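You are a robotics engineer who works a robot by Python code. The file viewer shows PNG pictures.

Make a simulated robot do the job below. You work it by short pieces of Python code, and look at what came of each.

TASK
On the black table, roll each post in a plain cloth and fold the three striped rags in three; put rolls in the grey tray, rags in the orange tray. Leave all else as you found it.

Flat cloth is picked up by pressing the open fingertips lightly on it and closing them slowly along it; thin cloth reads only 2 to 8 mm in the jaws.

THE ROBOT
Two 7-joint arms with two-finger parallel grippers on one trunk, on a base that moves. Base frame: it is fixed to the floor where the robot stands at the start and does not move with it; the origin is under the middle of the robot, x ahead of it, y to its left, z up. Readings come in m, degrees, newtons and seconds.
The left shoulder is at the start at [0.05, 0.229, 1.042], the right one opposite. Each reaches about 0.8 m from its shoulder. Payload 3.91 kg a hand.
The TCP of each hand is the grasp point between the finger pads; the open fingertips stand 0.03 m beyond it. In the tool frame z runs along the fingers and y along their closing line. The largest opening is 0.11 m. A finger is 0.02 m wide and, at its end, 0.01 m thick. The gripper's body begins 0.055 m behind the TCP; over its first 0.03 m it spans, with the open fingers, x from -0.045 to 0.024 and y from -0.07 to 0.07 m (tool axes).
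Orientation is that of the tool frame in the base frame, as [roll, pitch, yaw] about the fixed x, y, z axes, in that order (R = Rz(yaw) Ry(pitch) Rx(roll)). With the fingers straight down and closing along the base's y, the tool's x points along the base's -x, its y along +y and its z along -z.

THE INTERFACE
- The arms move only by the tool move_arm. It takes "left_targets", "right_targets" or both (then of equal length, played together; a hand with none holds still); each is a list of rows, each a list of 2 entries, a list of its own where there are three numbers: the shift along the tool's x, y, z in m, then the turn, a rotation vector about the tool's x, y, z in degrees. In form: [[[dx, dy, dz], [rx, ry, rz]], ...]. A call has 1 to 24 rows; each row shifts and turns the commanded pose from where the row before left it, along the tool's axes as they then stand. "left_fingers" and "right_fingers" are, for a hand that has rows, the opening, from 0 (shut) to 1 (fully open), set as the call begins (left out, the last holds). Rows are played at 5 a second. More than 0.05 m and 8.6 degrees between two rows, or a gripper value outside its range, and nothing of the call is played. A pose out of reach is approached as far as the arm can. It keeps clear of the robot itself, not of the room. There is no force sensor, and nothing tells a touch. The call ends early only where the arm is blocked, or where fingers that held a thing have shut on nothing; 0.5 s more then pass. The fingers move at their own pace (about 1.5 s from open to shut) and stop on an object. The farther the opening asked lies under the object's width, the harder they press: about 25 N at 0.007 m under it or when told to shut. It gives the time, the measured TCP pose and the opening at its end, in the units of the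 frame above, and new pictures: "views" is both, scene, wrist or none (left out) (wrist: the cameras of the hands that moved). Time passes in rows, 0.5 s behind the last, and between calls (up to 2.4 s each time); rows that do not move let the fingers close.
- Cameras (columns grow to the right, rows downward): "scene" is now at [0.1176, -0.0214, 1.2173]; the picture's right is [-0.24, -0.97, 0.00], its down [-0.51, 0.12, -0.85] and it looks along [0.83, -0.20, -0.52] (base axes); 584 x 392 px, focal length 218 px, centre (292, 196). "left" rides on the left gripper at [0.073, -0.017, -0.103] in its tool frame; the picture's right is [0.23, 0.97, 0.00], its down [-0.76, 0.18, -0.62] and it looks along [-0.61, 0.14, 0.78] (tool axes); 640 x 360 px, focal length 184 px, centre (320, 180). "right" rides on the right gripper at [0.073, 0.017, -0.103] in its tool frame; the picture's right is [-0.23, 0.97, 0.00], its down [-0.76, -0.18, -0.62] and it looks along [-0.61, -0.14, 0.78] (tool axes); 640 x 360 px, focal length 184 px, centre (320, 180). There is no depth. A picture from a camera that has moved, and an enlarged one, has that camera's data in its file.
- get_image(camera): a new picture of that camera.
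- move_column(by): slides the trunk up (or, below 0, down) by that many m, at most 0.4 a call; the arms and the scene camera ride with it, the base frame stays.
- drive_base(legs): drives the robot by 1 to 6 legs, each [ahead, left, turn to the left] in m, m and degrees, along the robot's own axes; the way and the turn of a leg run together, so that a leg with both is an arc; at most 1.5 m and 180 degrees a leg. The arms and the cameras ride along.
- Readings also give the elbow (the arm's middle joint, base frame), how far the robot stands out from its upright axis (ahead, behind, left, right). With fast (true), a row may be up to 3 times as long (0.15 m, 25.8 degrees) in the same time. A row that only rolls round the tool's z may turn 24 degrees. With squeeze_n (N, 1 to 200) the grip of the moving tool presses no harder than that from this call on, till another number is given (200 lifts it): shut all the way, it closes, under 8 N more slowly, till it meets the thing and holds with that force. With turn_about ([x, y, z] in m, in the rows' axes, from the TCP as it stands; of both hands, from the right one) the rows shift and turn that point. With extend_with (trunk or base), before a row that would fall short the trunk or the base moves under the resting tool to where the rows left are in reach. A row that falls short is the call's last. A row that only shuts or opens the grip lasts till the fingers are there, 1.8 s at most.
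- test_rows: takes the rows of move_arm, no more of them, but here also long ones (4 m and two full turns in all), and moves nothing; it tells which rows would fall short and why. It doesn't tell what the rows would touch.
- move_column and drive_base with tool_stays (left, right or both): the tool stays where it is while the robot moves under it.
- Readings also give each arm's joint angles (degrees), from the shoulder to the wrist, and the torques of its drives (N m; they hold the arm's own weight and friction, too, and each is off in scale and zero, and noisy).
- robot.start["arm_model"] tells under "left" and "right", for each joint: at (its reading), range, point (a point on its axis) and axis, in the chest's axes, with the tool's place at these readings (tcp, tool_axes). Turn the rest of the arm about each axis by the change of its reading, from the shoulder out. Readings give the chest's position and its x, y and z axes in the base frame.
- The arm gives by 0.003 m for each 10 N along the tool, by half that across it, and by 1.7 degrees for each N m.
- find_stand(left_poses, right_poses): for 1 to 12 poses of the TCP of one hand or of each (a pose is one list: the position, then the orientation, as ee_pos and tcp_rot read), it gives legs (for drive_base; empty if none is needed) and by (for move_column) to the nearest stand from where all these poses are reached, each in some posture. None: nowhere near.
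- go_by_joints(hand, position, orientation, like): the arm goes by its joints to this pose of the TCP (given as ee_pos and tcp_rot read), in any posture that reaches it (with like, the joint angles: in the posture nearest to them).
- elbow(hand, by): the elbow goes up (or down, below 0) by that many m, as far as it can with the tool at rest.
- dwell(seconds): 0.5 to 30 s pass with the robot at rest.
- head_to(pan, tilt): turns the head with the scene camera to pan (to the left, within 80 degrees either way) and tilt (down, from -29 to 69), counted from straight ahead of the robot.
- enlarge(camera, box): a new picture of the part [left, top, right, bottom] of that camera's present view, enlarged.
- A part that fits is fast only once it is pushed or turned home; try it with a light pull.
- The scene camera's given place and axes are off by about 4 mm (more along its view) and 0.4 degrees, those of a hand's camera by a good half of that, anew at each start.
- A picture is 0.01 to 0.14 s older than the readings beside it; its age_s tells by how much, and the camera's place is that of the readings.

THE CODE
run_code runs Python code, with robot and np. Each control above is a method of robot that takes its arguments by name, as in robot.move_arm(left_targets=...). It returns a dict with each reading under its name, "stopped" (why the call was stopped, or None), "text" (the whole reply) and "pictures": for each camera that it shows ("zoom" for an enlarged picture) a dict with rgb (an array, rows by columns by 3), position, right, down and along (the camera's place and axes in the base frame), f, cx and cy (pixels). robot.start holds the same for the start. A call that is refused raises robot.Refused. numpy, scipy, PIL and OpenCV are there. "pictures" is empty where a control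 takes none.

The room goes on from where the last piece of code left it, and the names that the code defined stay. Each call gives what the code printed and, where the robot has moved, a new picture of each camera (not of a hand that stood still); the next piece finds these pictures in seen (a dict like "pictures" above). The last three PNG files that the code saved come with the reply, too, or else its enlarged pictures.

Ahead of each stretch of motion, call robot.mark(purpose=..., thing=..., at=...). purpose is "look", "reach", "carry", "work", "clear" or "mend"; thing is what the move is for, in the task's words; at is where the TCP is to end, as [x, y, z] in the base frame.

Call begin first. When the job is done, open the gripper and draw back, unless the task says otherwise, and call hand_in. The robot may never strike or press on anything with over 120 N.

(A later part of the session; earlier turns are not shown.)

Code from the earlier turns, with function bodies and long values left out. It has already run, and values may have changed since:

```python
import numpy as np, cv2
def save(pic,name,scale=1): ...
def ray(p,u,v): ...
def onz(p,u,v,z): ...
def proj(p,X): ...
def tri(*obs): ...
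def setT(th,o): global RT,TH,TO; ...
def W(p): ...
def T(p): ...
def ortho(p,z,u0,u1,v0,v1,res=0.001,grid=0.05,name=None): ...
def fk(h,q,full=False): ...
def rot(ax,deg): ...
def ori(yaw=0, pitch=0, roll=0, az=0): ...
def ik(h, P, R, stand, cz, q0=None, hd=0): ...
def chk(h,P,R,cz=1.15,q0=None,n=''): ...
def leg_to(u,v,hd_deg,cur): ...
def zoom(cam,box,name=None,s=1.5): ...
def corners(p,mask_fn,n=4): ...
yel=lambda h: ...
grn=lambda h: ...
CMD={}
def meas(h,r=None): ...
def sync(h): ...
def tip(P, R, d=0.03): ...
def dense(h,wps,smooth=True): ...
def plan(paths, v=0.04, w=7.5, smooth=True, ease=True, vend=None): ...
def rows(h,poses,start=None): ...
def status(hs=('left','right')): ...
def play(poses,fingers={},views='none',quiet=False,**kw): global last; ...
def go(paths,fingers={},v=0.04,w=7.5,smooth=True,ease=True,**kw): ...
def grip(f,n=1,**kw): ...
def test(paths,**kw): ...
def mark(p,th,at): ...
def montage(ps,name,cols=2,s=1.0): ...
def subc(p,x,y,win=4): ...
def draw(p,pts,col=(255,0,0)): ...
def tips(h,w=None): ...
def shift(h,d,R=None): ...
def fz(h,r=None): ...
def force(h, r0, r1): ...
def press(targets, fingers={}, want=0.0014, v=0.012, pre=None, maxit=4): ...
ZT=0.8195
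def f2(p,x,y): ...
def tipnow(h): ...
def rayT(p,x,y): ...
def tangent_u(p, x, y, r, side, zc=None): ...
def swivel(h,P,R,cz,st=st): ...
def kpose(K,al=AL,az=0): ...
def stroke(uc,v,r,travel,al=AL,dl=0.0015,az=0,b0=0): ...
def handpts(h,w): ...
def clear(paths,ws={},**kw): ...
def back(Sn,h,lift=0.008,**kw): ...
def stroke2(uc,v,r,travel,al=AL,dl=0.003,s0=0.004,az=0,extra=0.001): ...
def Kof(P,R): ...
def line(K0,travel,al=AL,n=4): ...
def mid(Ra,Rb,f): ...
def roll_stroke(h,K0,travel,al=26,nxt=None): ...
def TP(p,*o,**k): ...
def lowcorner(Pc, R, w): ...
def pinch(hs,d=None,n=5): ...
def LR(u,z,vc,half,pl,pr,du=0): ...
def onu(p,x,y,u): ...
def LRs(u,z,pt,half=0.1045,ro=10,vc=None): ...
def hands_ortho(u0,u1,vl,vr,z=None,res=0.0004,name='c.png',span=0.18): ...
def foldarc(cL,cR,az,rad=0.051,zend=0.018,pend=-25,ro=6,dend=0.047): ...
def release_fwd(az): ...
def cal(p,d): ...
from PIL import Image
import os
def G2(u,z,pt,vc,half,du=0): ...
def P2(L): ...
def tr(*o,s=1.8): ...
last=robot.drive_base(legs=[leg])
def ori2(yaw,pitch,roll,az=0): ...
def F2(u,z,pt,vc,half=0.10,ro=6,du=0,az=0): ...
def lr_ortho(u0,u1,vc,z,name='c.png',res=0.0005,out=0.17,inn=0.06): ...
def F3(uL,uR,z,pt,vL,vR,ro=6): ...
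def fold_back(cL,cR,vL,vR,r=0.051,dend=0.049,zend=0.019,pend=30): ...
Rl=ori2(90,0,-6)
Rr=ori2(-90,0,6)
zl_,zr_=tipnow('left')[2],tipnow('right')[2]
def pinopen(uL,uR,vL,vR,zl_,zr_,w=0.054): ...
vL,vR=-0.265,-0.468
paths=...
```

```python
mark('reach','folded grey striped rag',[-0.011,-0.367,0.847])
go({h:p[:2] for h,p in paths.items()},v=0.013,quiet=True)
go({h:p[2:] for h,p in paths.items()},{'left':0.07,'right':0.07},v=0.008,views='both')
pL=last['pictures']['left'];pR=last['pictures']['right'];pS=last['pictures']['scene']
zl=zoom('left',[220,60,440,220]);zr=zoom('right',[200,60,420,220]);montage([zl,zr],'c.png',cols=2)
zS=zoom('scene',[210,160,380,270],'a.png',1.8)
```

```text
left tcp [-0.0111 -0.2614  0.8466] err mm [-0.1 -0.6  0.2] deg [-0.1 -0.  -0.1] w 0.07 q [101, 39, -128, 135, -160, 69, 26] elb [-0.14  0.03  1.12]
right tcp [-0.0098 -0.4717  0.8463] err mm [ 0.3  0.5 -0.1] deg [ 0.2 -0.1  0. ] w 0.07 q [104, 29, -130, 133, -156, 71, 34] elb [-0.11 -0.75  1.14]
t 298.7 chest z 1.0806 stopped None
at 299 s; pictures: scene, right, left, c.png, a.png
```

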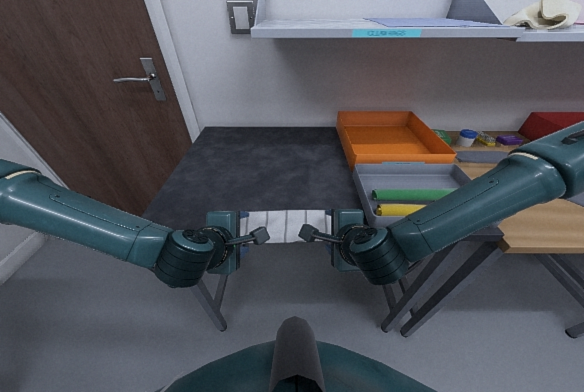

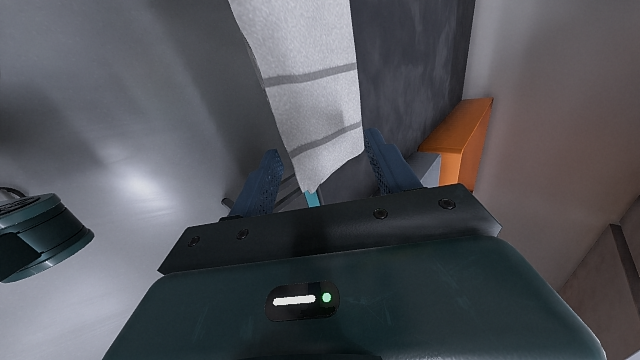

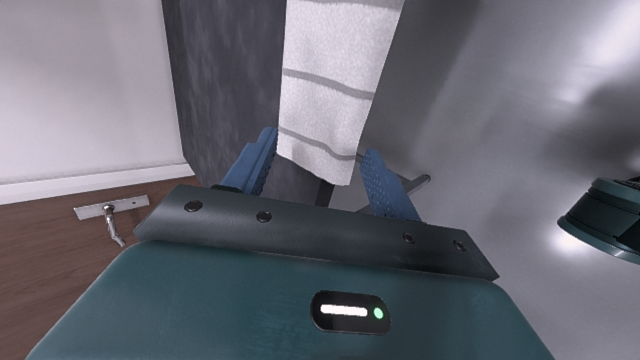

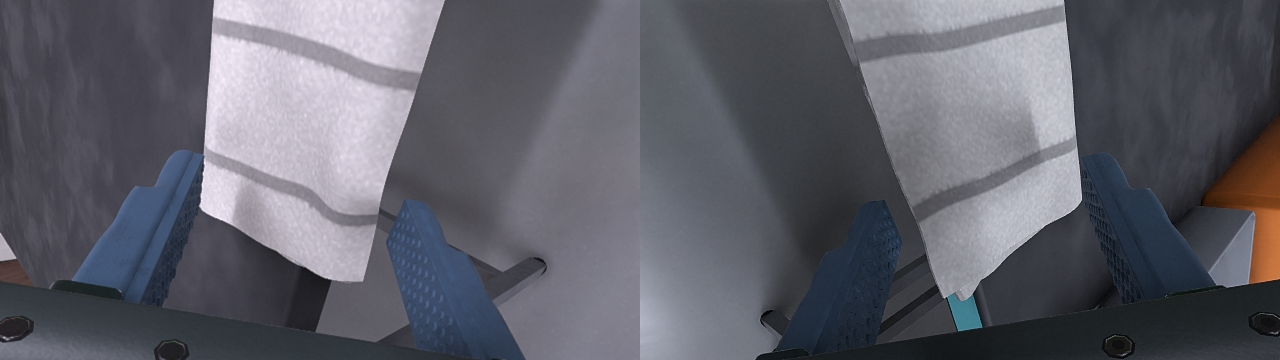

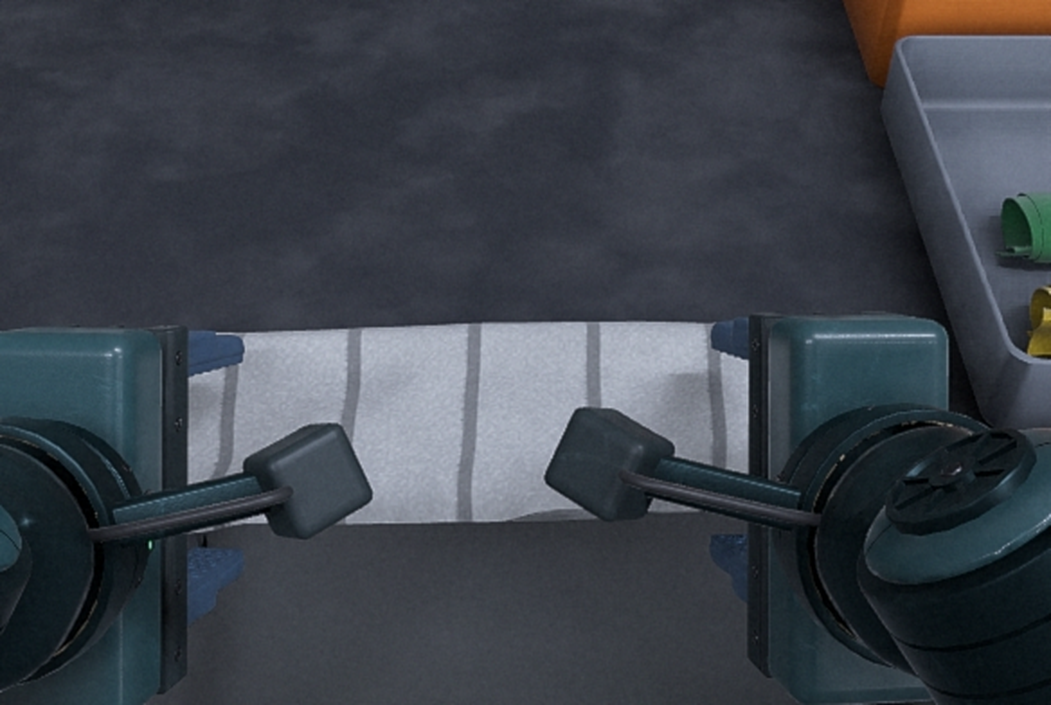

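```python
def drawline(p,pts,im=None,col=(255,0,0)):
    im=np.ascontiguousarray(np.asarray(p['rgb']).astype(np.uint8)).copy() if im is None else im
    px=proj(p,W(np.array(pts,float)))
    for a,b in zip(px[:-1],px[1:]): cv2.line(im,tuple(int(x) for x in a),tuple(int(x) for x in b),col,1)
    return im
ims=[]
for p,vs in((zl,(-0.36,-0.17)),(zr,(-0.38,-0.56))):
    im=drawline(p,[[0.010,v,ZT] for v in vs]); im=drawline(p,[[0.010,v,ZT-0.02] for v in vs],im,(0,255,0)); im=drawline(p,[[-0.012,v,ZT+0.003] for v in vs],im,(255,255,0)); ims.append(im)
montage(ims,'c.png',cols=2)
X,e=tri((zl,420,80),(zS,335/1.8,525/1.8)); print(np.round(T(X),3),e)
X,e=tri((zl,378,220),(zS,217/1.8,533/1.8)); print(np.round(T(X),3),e)
X,e=tri((zr,220,48),(zS,593/1.8,515/1.8)); print(np.round(T(X),3),e)
X,e=tri((zr,275,215),(zS,722/1.8,512/1.8)); print(np.round(T(X),3),e)
```

```text
[-0.006 -0.314  0.8  ] [0.0008, 0.0008]
[-0.021 -0.273  0.818] [0.0014, 0.0014]
[-0.021 -0.412  0.831] [0.0022, 0.0022]
[-0.005 -0.466  0.808] [0.0004, 0.0004]
at 299 s; pictures: c.png
```

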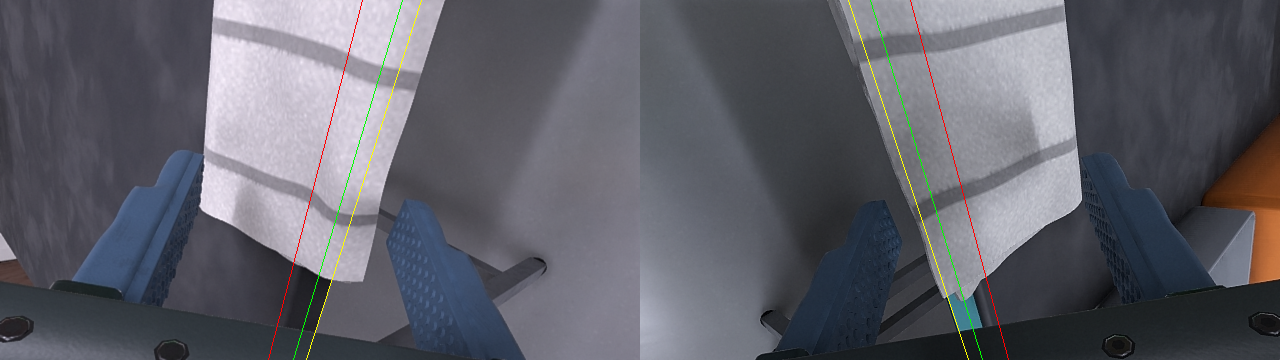

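```python
play({h:[CMD[h]]*5 for h in CMD},{h:0 for h in CMD},squeeze_n=25)
zl=zoom('left',[220,60,440,220]);zr=zoom('right',[200,60,420,220]);montage([zl,zr],'c.png',cols=2)
```

```text
left tcp [-0.0115 -0.2615  0.8467] err mm [-0.4 -0.6  0.3] deg [-0.   0.1 -0.1] w 0.0103 q [101, 39, -128, 135, -159, 69, 26] elb [-0.14  0.03  1.12]
right tcp [-0.0101 -0.4716  0.8468] err mm [-0.   0.6  0.4] deg [ 0.2 -0.2  0. ] w 0.004 q [104, 29, -130, 133, -156, 71, 34] elb [-0.11 -0.75  1.14]
t 300.9 chest z 1.0806 stopped None
at 301 s; pictures: scene, right, left, c.png
```

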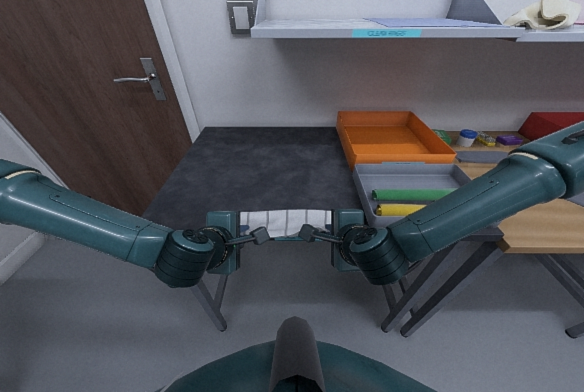

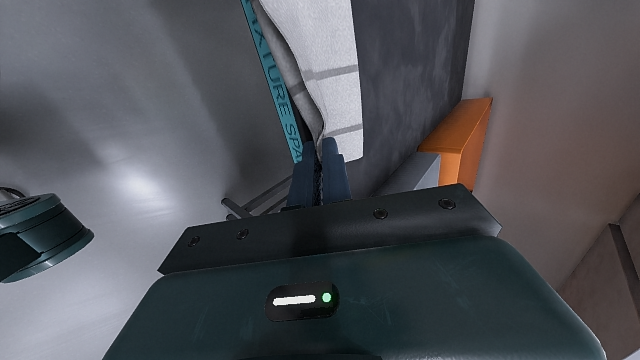

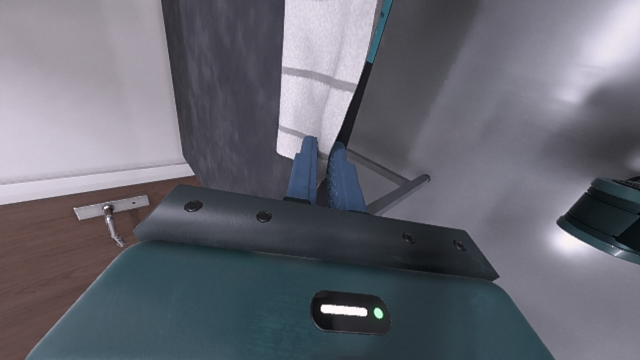

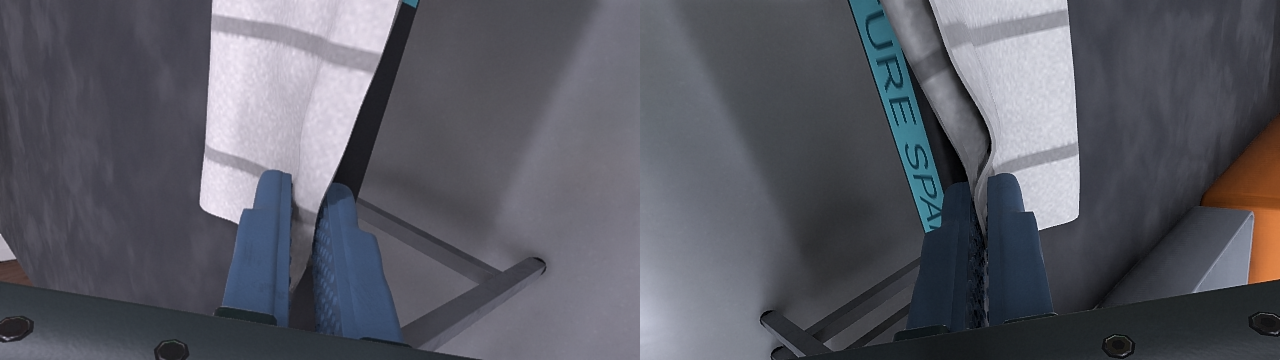

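```python
mark('carry','folded grey striped rag',[0.47,-0.73,0.862])
paths=P2([F3(0.016,0.017,ZT+0.035,47,vL,vR,8),F3(0.045,0.045,0.92,46,vL,vR,7),F3(0.05,0.05,0.985,45,vL,vR,6)])
clear(paths,v=0.02); test(paths,v=0.02)
go(paths,v=[0.015,0.025,0.03],views='both')
zl=zoom('left',[200,0,440,220]);zr=zoom('right',[200,0,440,220]);montage([zl,zr],'c.png',cols=2)
zS=zoom('scene',[210,120,380,240],'a.png',1.8)
```

```text
left lowest tip 0.824 body 0.839 highest under shelf None max u 0.061
right lowest tip 0.827 body 0.839 highest under shelf None max u 0.059
rows 10 hand gap 0.027
10 rows: every row is in reach
left tcp [ 0.0276 -0.2621  1.0066] err mm [-1.3 -0.3  0.5] deg [ 0.  -0.1 -0.1] w 0.01 q [126, 41, -116, 129, -117, 64, 4] elb [-0.18  0.04  1.22]
right tcp [ 0.0283 -0.4711  1.0067] err mm [-0.6 -0.   0.6] deg [ 0.1 -0.3  0.1] w 0.004 q [129, 33, -119, 127, -116, 62, 10] elb [-0.17 -0.77  1.24]
t 302.9 chest z 1.0817 stopped None
at 304 s; pictures: scene, right, left, c.png, a.png
```

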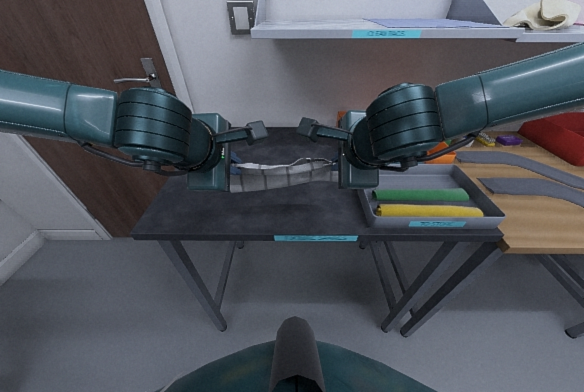

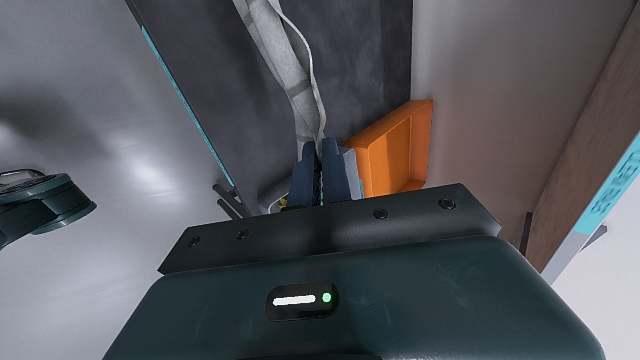

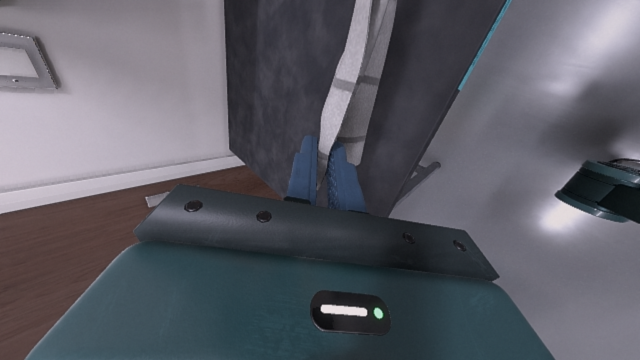

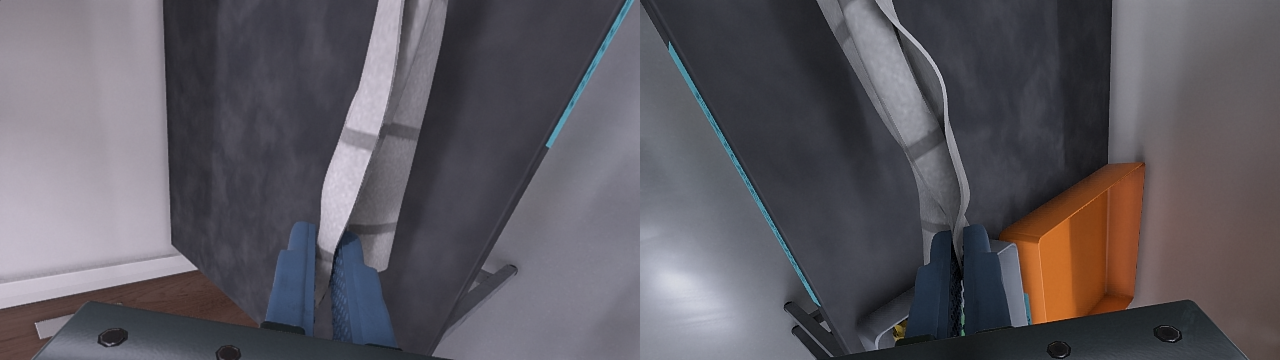

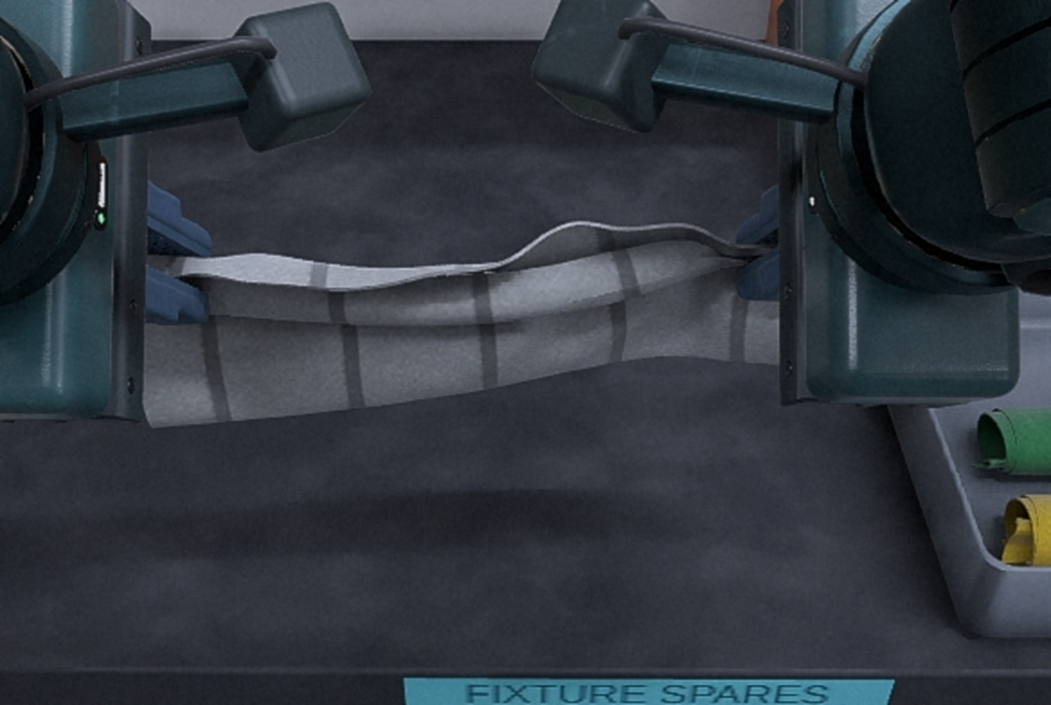

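```python
def drive_to(u,v,hd=0,**kw):
    global last
    leg=leg_to(u,v,hd,last['robot x, y, heading'])
    last=robot.drive_base(legs=[leg],**kw)
    print(np.round(leg,3),last['stopped'],last['robot x, y, heading'],np.round(T(last['chest position']),3))
    for h in CMD: sync(h)
drive_to(-0.241,-0.692)
status()
pS=last['pictures']['scene']
pL=robot.get_image(camera='left')['pictures']['left'];pR=robot.get_image(camera='right')['pictures']['right']
ortho(pS,0.886,0.2,0.66,-0.94,-0.52,res=0.0007,grid=0.02,name='a.png')
ortho(pL,0.886,0.2,0.66,-0.94,-0.52,res=0.0007,grid=0.02,name='t1.png');ortho(pR,0.886,0.2,0.66,-0.94,-0.52,res=0.0007,grid=0.02,name='t2.png')
montage([np.array(Image.open(n)) for n in('t1.png','t2.png')],'c.png',cols=2); os.remove('t1.png'); os.remove('t2.png')
```

```text
[ 0.194 -0.307 -0.3  ] None [0.2597, -0.2916, -23.0] [-0.24  -0.688  1.082]
left tcp [ 0.2232 -0.5684  1.0061] err mm [0. 0. 0.] deg [0. 0. 0.] w 0.01 q [126, 41, -116, 129, -117, 64, 4] elb [ 0.01 -0.27  1.22]
right tcp [ 0.2228 -0.7768  1.0064] err mm [0. 0. 0.] deg [0. 0. 0.] w 0.004 q [129, 33, -119, 127, -116, 62, 11] elb [ 0.03 -1.07  1.24]
t 306.9 chest z 1.0817 stopped None
at 307 s; pictures: scene, right, left, a.png, c.png
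```

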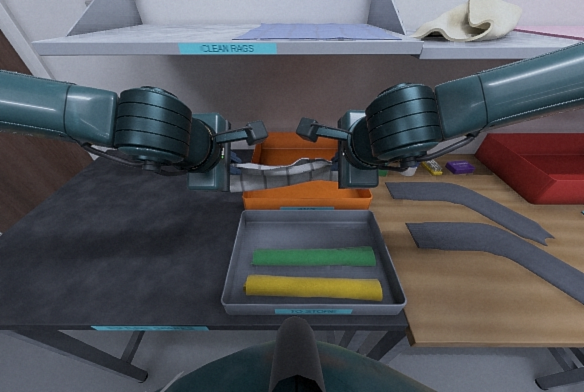

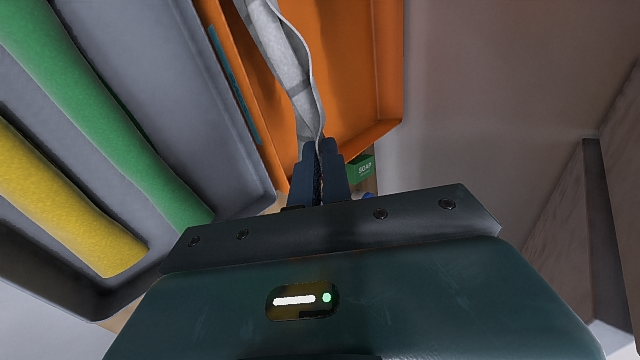

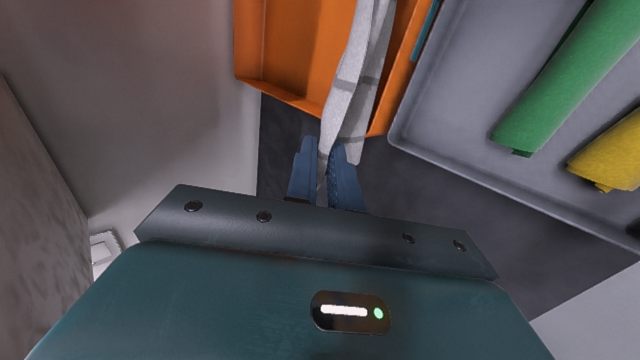

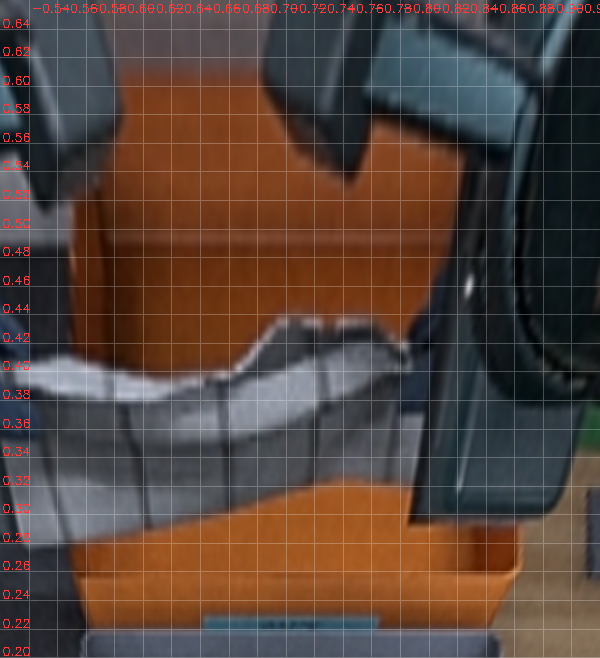

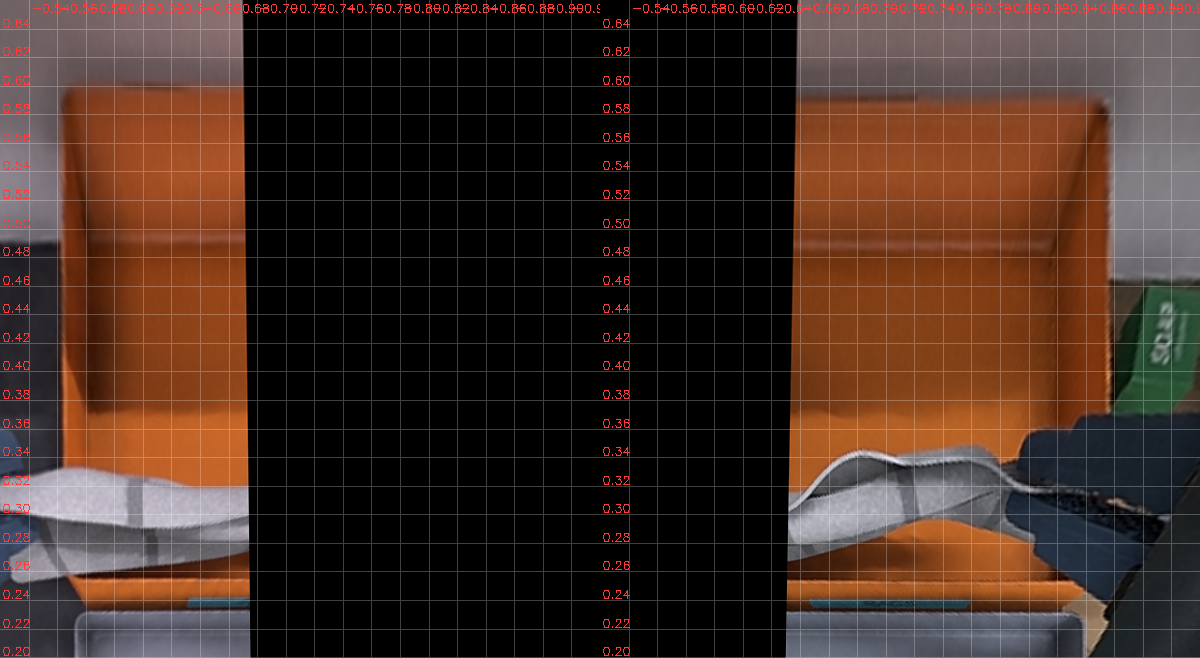

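```python
X,e=tri((pL,361,166),(pS,230,192)); print(np.round(T(X),3),e,tipnow('left'),tipnow('right'))
TV=-0.722
def F4(u,z,pt,vc=TV,half=0.1012,ro=4): return F3(u,u,z,pt,vc+half,vc-half,ro)
paths=P2([F4(0.30,0.982,48,-0.715,ro=5),F4(0.36,0.968,51),F4(0.46,0.93,52),F4(0.537,0.903,52),F4(0.53,0.882,47),F4(0.508,0.856,38),F4(0.488,0.839,31)])
def rimcheck(paths,ws={'left':0.01,'right':0.01},**kw):
    ps=plan(paths,**kw); best=1
    for h in ps:
        for P,R in ps[h]:
            x=P+handpts(h,ws[h])@R.T
            for p in x:
                du=max(0.253-p[0],p[0]-0.597); dv=max(-0.879-p[1],p[1]+0.565)
                d=abs(max(du,dv)+0.002) if max(du,dv)<0 else np.hypot(max(du,0),max(dv,0))
                dd=np.hypot(d,max(p[2]-0.886,0))
                if dd<best: best=dd;bp=(h,np.round(p,3))
    print('nearest to the tray wall %.3f'%best,bp)
clear(paths); rimcheck(paths); test(paths)
```

```text
[ 0.227 -0.554  0.934] [0.0009, 0.0009] [ 0.2443 -0.5716  0.9851] [ 0.2441 -0.7737  0.9854]
left lowest tip 0.831 body 0.874 highest under shelf 1.122 max u 0.544
right lowest tip 0.832 body 0.874 highest under shelf 1.122 max u 0.542
rows 12 hand gap 0.017
nearest to the tray wall 0.010 ('left', array([ 0.425, -0.569,  0.896]))
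12 rows: every row is in reach
at 307 s; pictures: scene
```

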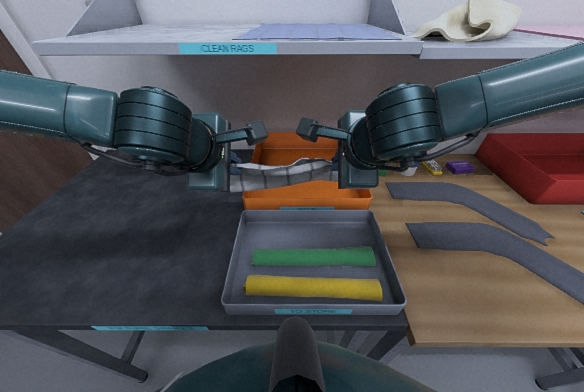

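```python
paths=P2([F4(0.30,0.975,48,-0.715,ro=5),F4(0.37,0.955,52),F4(0.47,0.925,56),F4(0.563,0.897,60),F4(0.553,0.877,56),F4(0.518,0.856,43),F4(0.484,0.839,31)])
vv=[0.035,0.04,0.04,0.03,0.012,0.015,0.015]
clear(paths,v=vv); rimcheck(paths,v=vv); test(paths,v=vv)
```

```text
left lowest tip 0.831 body 0.865 highest under shelf 1.102 max u 0.570
right lowest tip 0.832 body 0.865 highest under shelf 1.102 max u 0.569
rows 17 hand gap 0.017
nearest to the tray wall 0.010 ('left', array([ 0.421, -0.569,  0.896]))
17 rows: every row is in reach
at 307 s; pictures: scene
```

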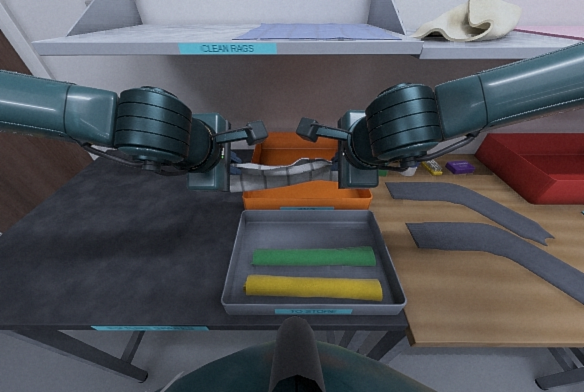

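```python
mark('carry','folded grey striped rag',[0.468,-0.722,0.865])
go(paths,v=vv,views='both')
pL=last['pictures']['left'];pR=last['pictures']['right'];pS=last['pictures']['scene']
hands_ortho(0.40,0.62,-0.62,-0.823,z=0.828,res=0.0005)
zS=zoom('scene',[240,125,380,215],'a.png',1.8)
```

```text
left tcp [ 0.4685 -0.6194  0.8655] err mm [-0.1 -0.7  0.8] deg [-0.1  0.2 -0.1] w 0.003 q [92, 5, -110, 43, -92, 51, -48] elb [ 0.12 -0.45  1.08]
right tcp [ 0.4687 -0.8256  0.8645] err mm [ 0.1 -0.3 -0.2] deg [ 0.1 -0.1 -0.2] w 0.004 q [94, 15, -115, 50, -88, 47, -50] elb [ 0.11 -0.98  1.1 ]
t 310.9 chest z 1.0827 stopped None
at 311 s; pictures: scene, right, left, c.png, a.png
```

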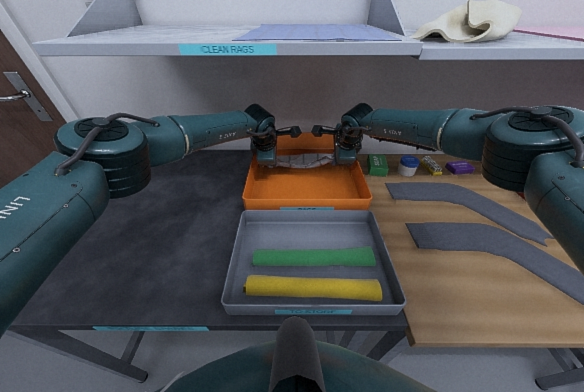

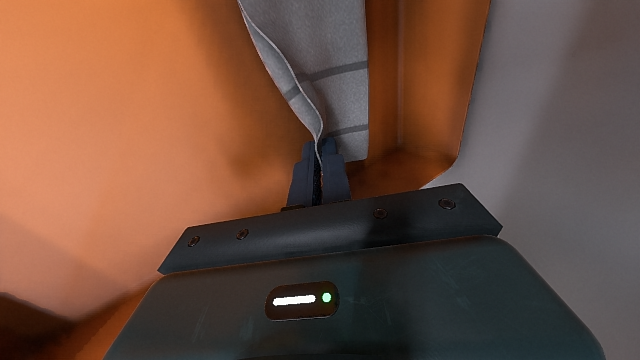

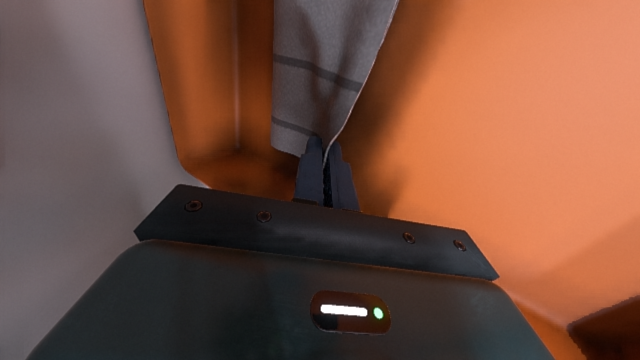

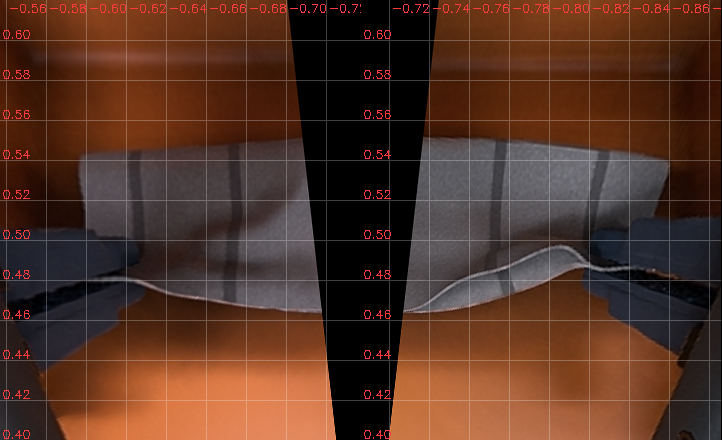

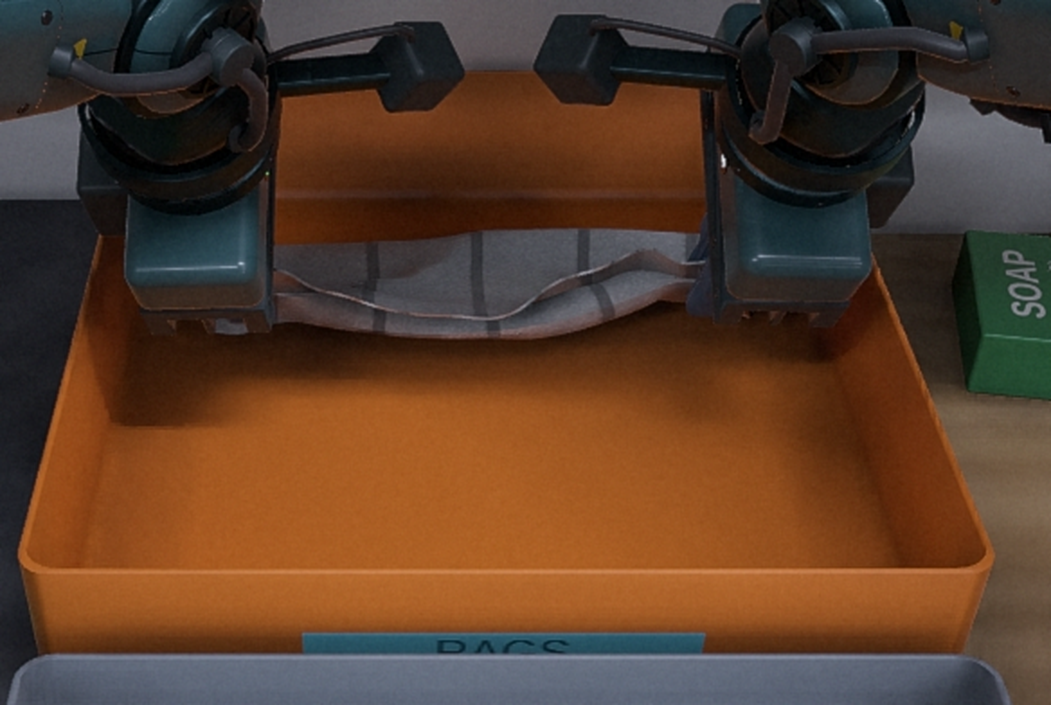

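```python
mark('clear','folded grey striped rag',[0.41,-0.722,0.92])
paths=P2([F4(0.476,0.842,31),F4(0.458,0.852,31),F4(0.425,0.895,33)])
go(paths,{'left':0.032,'right':0.032},v=[0.004,0.012,0.025],squeeze_n=200,views='both')
pL=last['pictures']['left'];pR=last['pictures']['right'];pS=last['pictures']['scene']
hands_ortho(0.40,0.62,-0.62,-0.823,z=0.828,res=0.0005)
zS=zoom('scene',[240,125,380,215],'a.png',1.8)
```

```text
left tcp [ 0.4092 -0.6187  0.9203] err mm [ 0.5 -0.   0.2] deg [-0.   0.1 -0. ] w 0.032 q [104, 16, -114, 72, -99, 54, -28] elb [ 0.11 -0.39  1.15]
right tcp [ 0.4085 -0.8256  0.9202] err mm [-0.2 -0.3  0.1] deg [ 0.   0.1 -0.2] w 0.032 q [108, 25, -120, 77, -95, 49, -32] elb [ 0.09 -1.03  1.16]
t 313.4 chest z 1.0822 stopped None
at 313 s; pictures: scene, right, left, c.png, a.png
```

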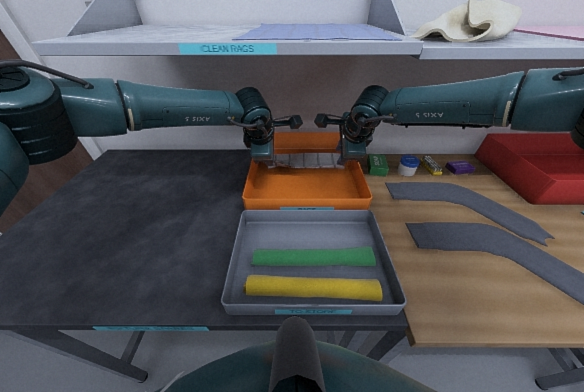

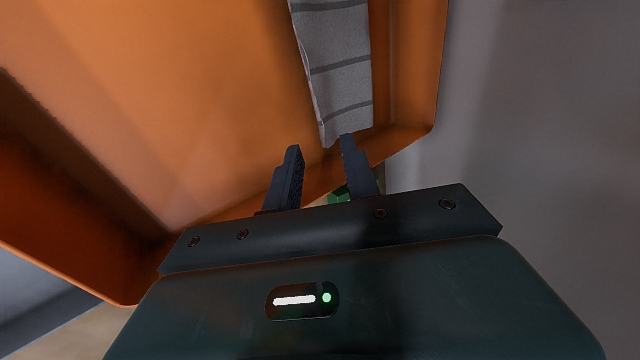

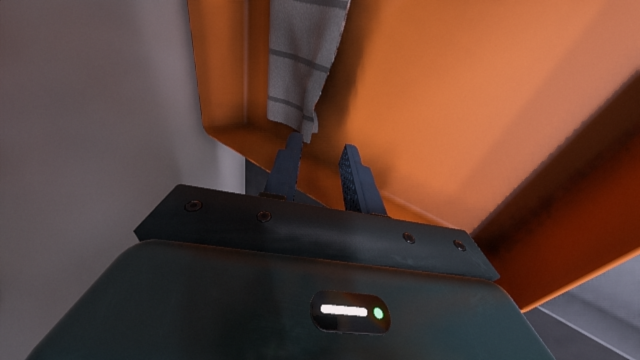

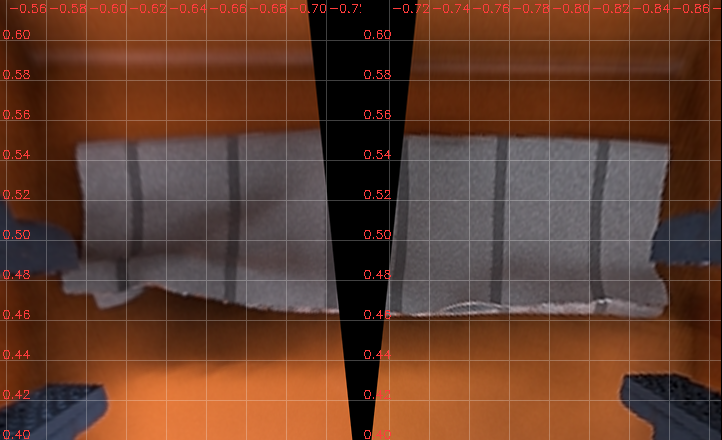

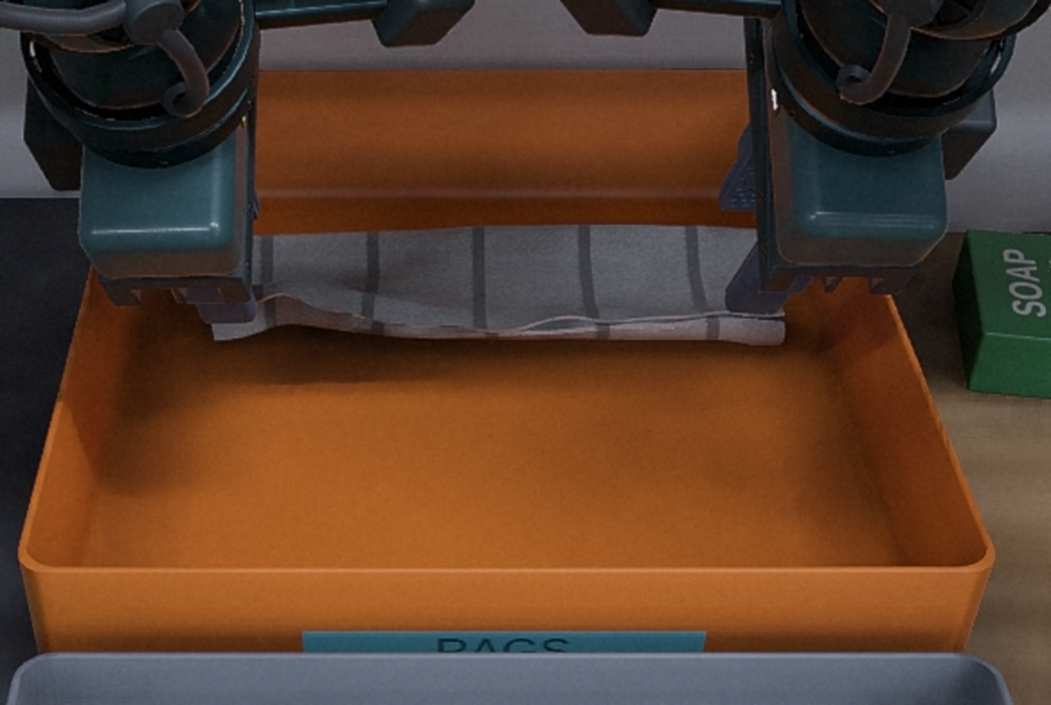

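```python
zl=zoom('left',[240,0,400,160],'l.png',1.8);zr=zoom('right',[250,0,410,160],'r.png',1.8)
```

```text
at 313 s; pictures: l.png, r.png
```

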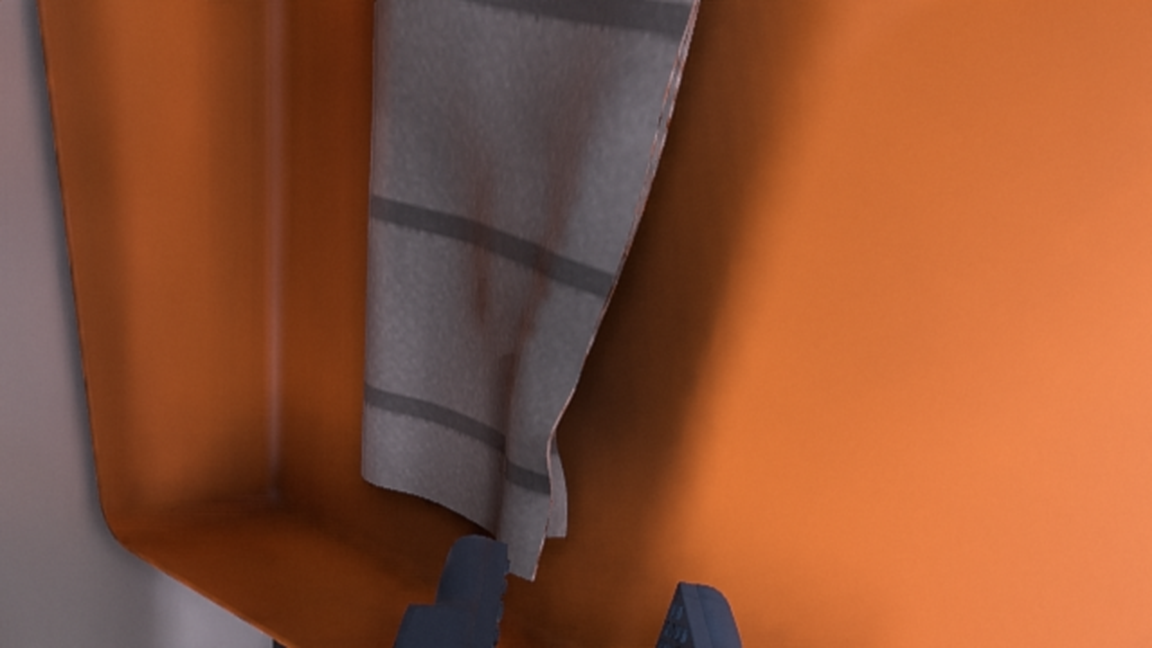

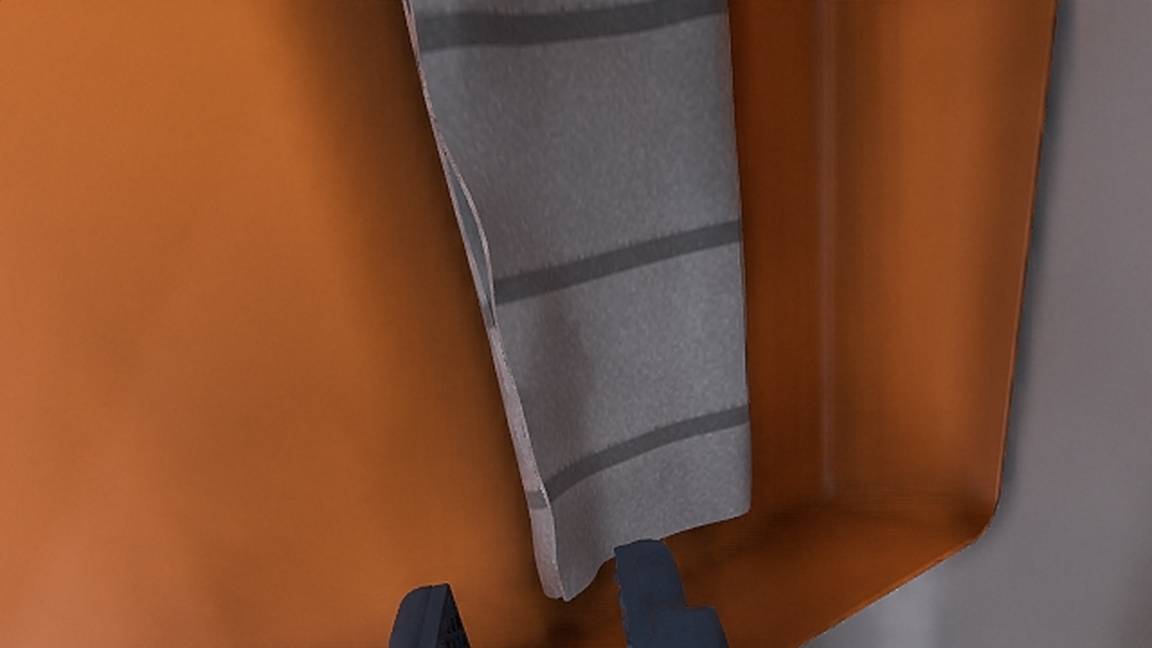

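```python
print('s2 near',tr((zl,610,285),(zS,368,318)), 's2 far',tr((zl,372,207),(zS,373,232)))
print('s3 near',tr((zl,688,22),(zS,480,328)),tr((zr,420,35),(zS,480,328)),tr((zl,688,22),(zr,420,35)))
print('s3 far',tr((zr,726,8),(zS,477,227)))
print('s4 near',tr((zr,497,293),(zS,593,320)),'far',tr((zr,740,232),(zS,585,225)))
print('s5 near',tr((zr,548,492),(zS,708,315)),'far',tr((zr,748,414),(zS,693,227)))
print('L bump',tr((zl,550,440),(zS,268,297)))
```

```text
s2 near (array([ 0.461, -0.676,  0.844]), [0.0032, 0.0032]) s2 far (array([ 0.54 , -0.677,  0.839]), [0.0038, 0.0038])
s3 near (array([ 0.462, -0.724,  0.837]), [0.0036, 0.0036]) (array([ 0.457, -0.727,  0.842]), [0.0008, 0.0008]) (array([ 0.466, -0.723,  0.826]), [0.0004, 0.0004])
s3 far (array([ 0.539, -0.73 ,  0.841]), [0.0006, 0.0006])
s4 near (array([ 0.46 , -0.774,  0.844]), [0.0021, 0.0021]) far (array([ 0.532, -0.777,  0.847]), [0.0018, 0.0018])
s5 near (array([ 0.463, -0.823,  0.843]), [0.003, 0.003]) far (array([ 0.538, -0.827,  0.841]), [0.0035, 0.0035])
L bump (array([ 0.464, -0.637,  0.853]), [0.0005, 0.0005])
at 313 s; pictures: none, as the robot has not moved
```

```python
paths=P2([F4(0.36,0.935,35),F4(0.25,0.955,30,-0.728,0.106,5),F4(0.19,1.04,12,-0.738,0.116,6)])
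clear(paths); rimcheck(paths,{'left':0.04,'right':0.04}); test(paths)
mark('reach','blue striped rag',[0.2,-0.74,1.27])
go(paths,{'left':0.042,'right':0.042})
last=robot.move_column(by=0.198)
for h in CMD: sync(h)
status()
pS=robot.get_image(camera='scene')['pictures']['scene']; save(pS,'s.png',2)
```

```text
left lowest tip 0.893 body 0.938 highest under shelf 1.134 max u 0.431
right lowest tip 0.893 body 0.938 highest under shelf 1.134 max u 0.431
rows 9 hand gap 0.017
nearest to the tray wall 0.044 ('left', array([ 0.384, -0.611,  0.891]))
9 rows: every row is in reach
left tcp [ 0.1847 -0.6178  1.0685] err mm [ 0.9  1.  -0.7] deg [-0.1 -0.1 -0.1] w 0.042 q [126, 31, -101, 106, -68, 80, -18] elb [ 0.04 -0.32  1.24]
right tcp [ 0.1839 -0.8575  1.0691] err mm [ 0.1 -0.4 -0.1] deg [ 0.2 -0.2 -0.1] w 0.042 q [135, 46, -112, 111, -65, 79, -31] elb [-0.02 -1.13  1.24]
t 316.3 chest z 1.0811 stopped None
left tcp [ 0.1845 -0.6189  1.2662] err mm [0. 0. 0.] deg [0. 0. 0.] w 0.042 q [126, 31, -101, 106, -68, 81, -18] elb [ 0.04 -0.32  1.44]
right tcp [ 0.1842 -0.8573  1.2662] err mm [0. 0. 0.] deg [0. 0. 0.] w 0.042 q [135, 46, -112, 111, -65, 79, -30] elb [-0.02 -1.13  1.44]
t 319.2 chest z 1.2793 stopped None
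at 319 s; pictures: scene, right, left, s.png
```

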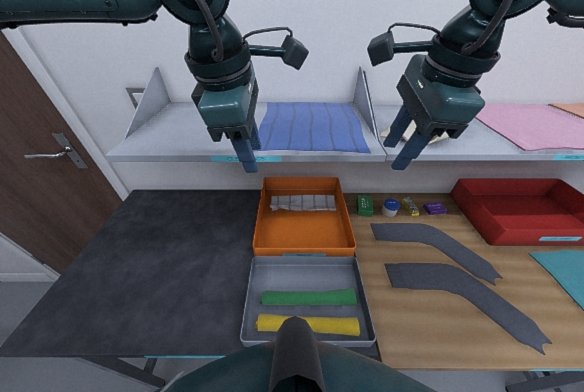

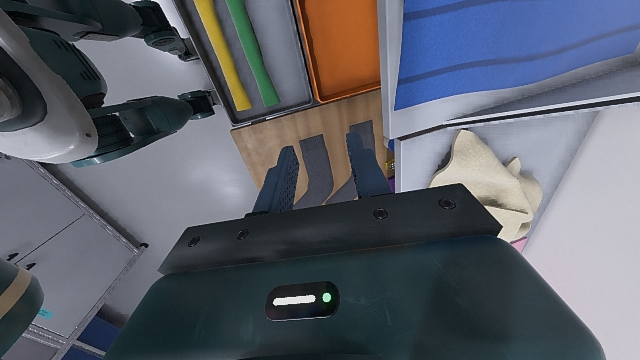

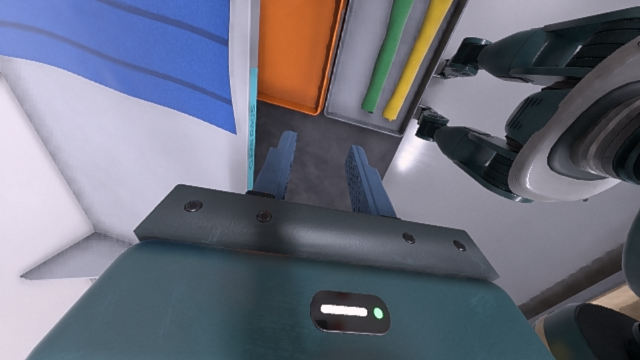

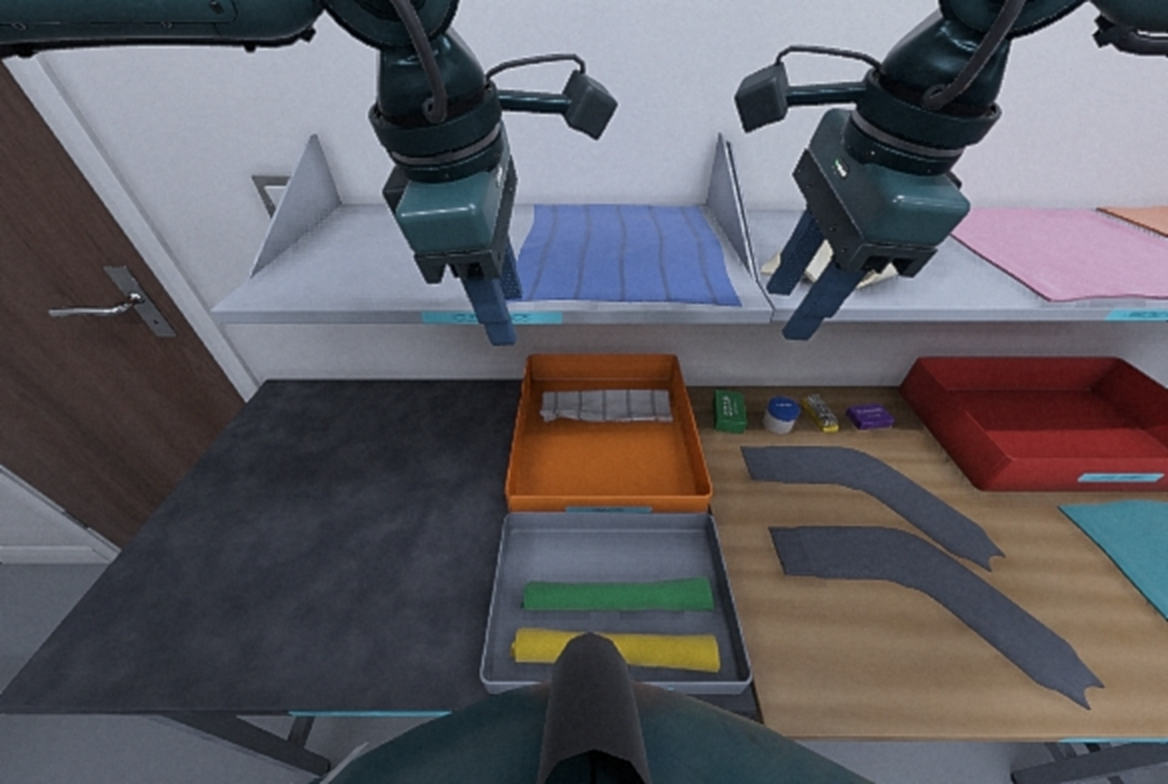

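```python
zS=zoom('scene',[245,92,385,165],'a.png',2)
zl=zoom('left',[150,60,290,170],'l.png',1.5);zr=zoom('right',[360,40,500,150],'r.png',1.5)
```

```text
at 319 s; pictures: a.png, l.png, r.png
```

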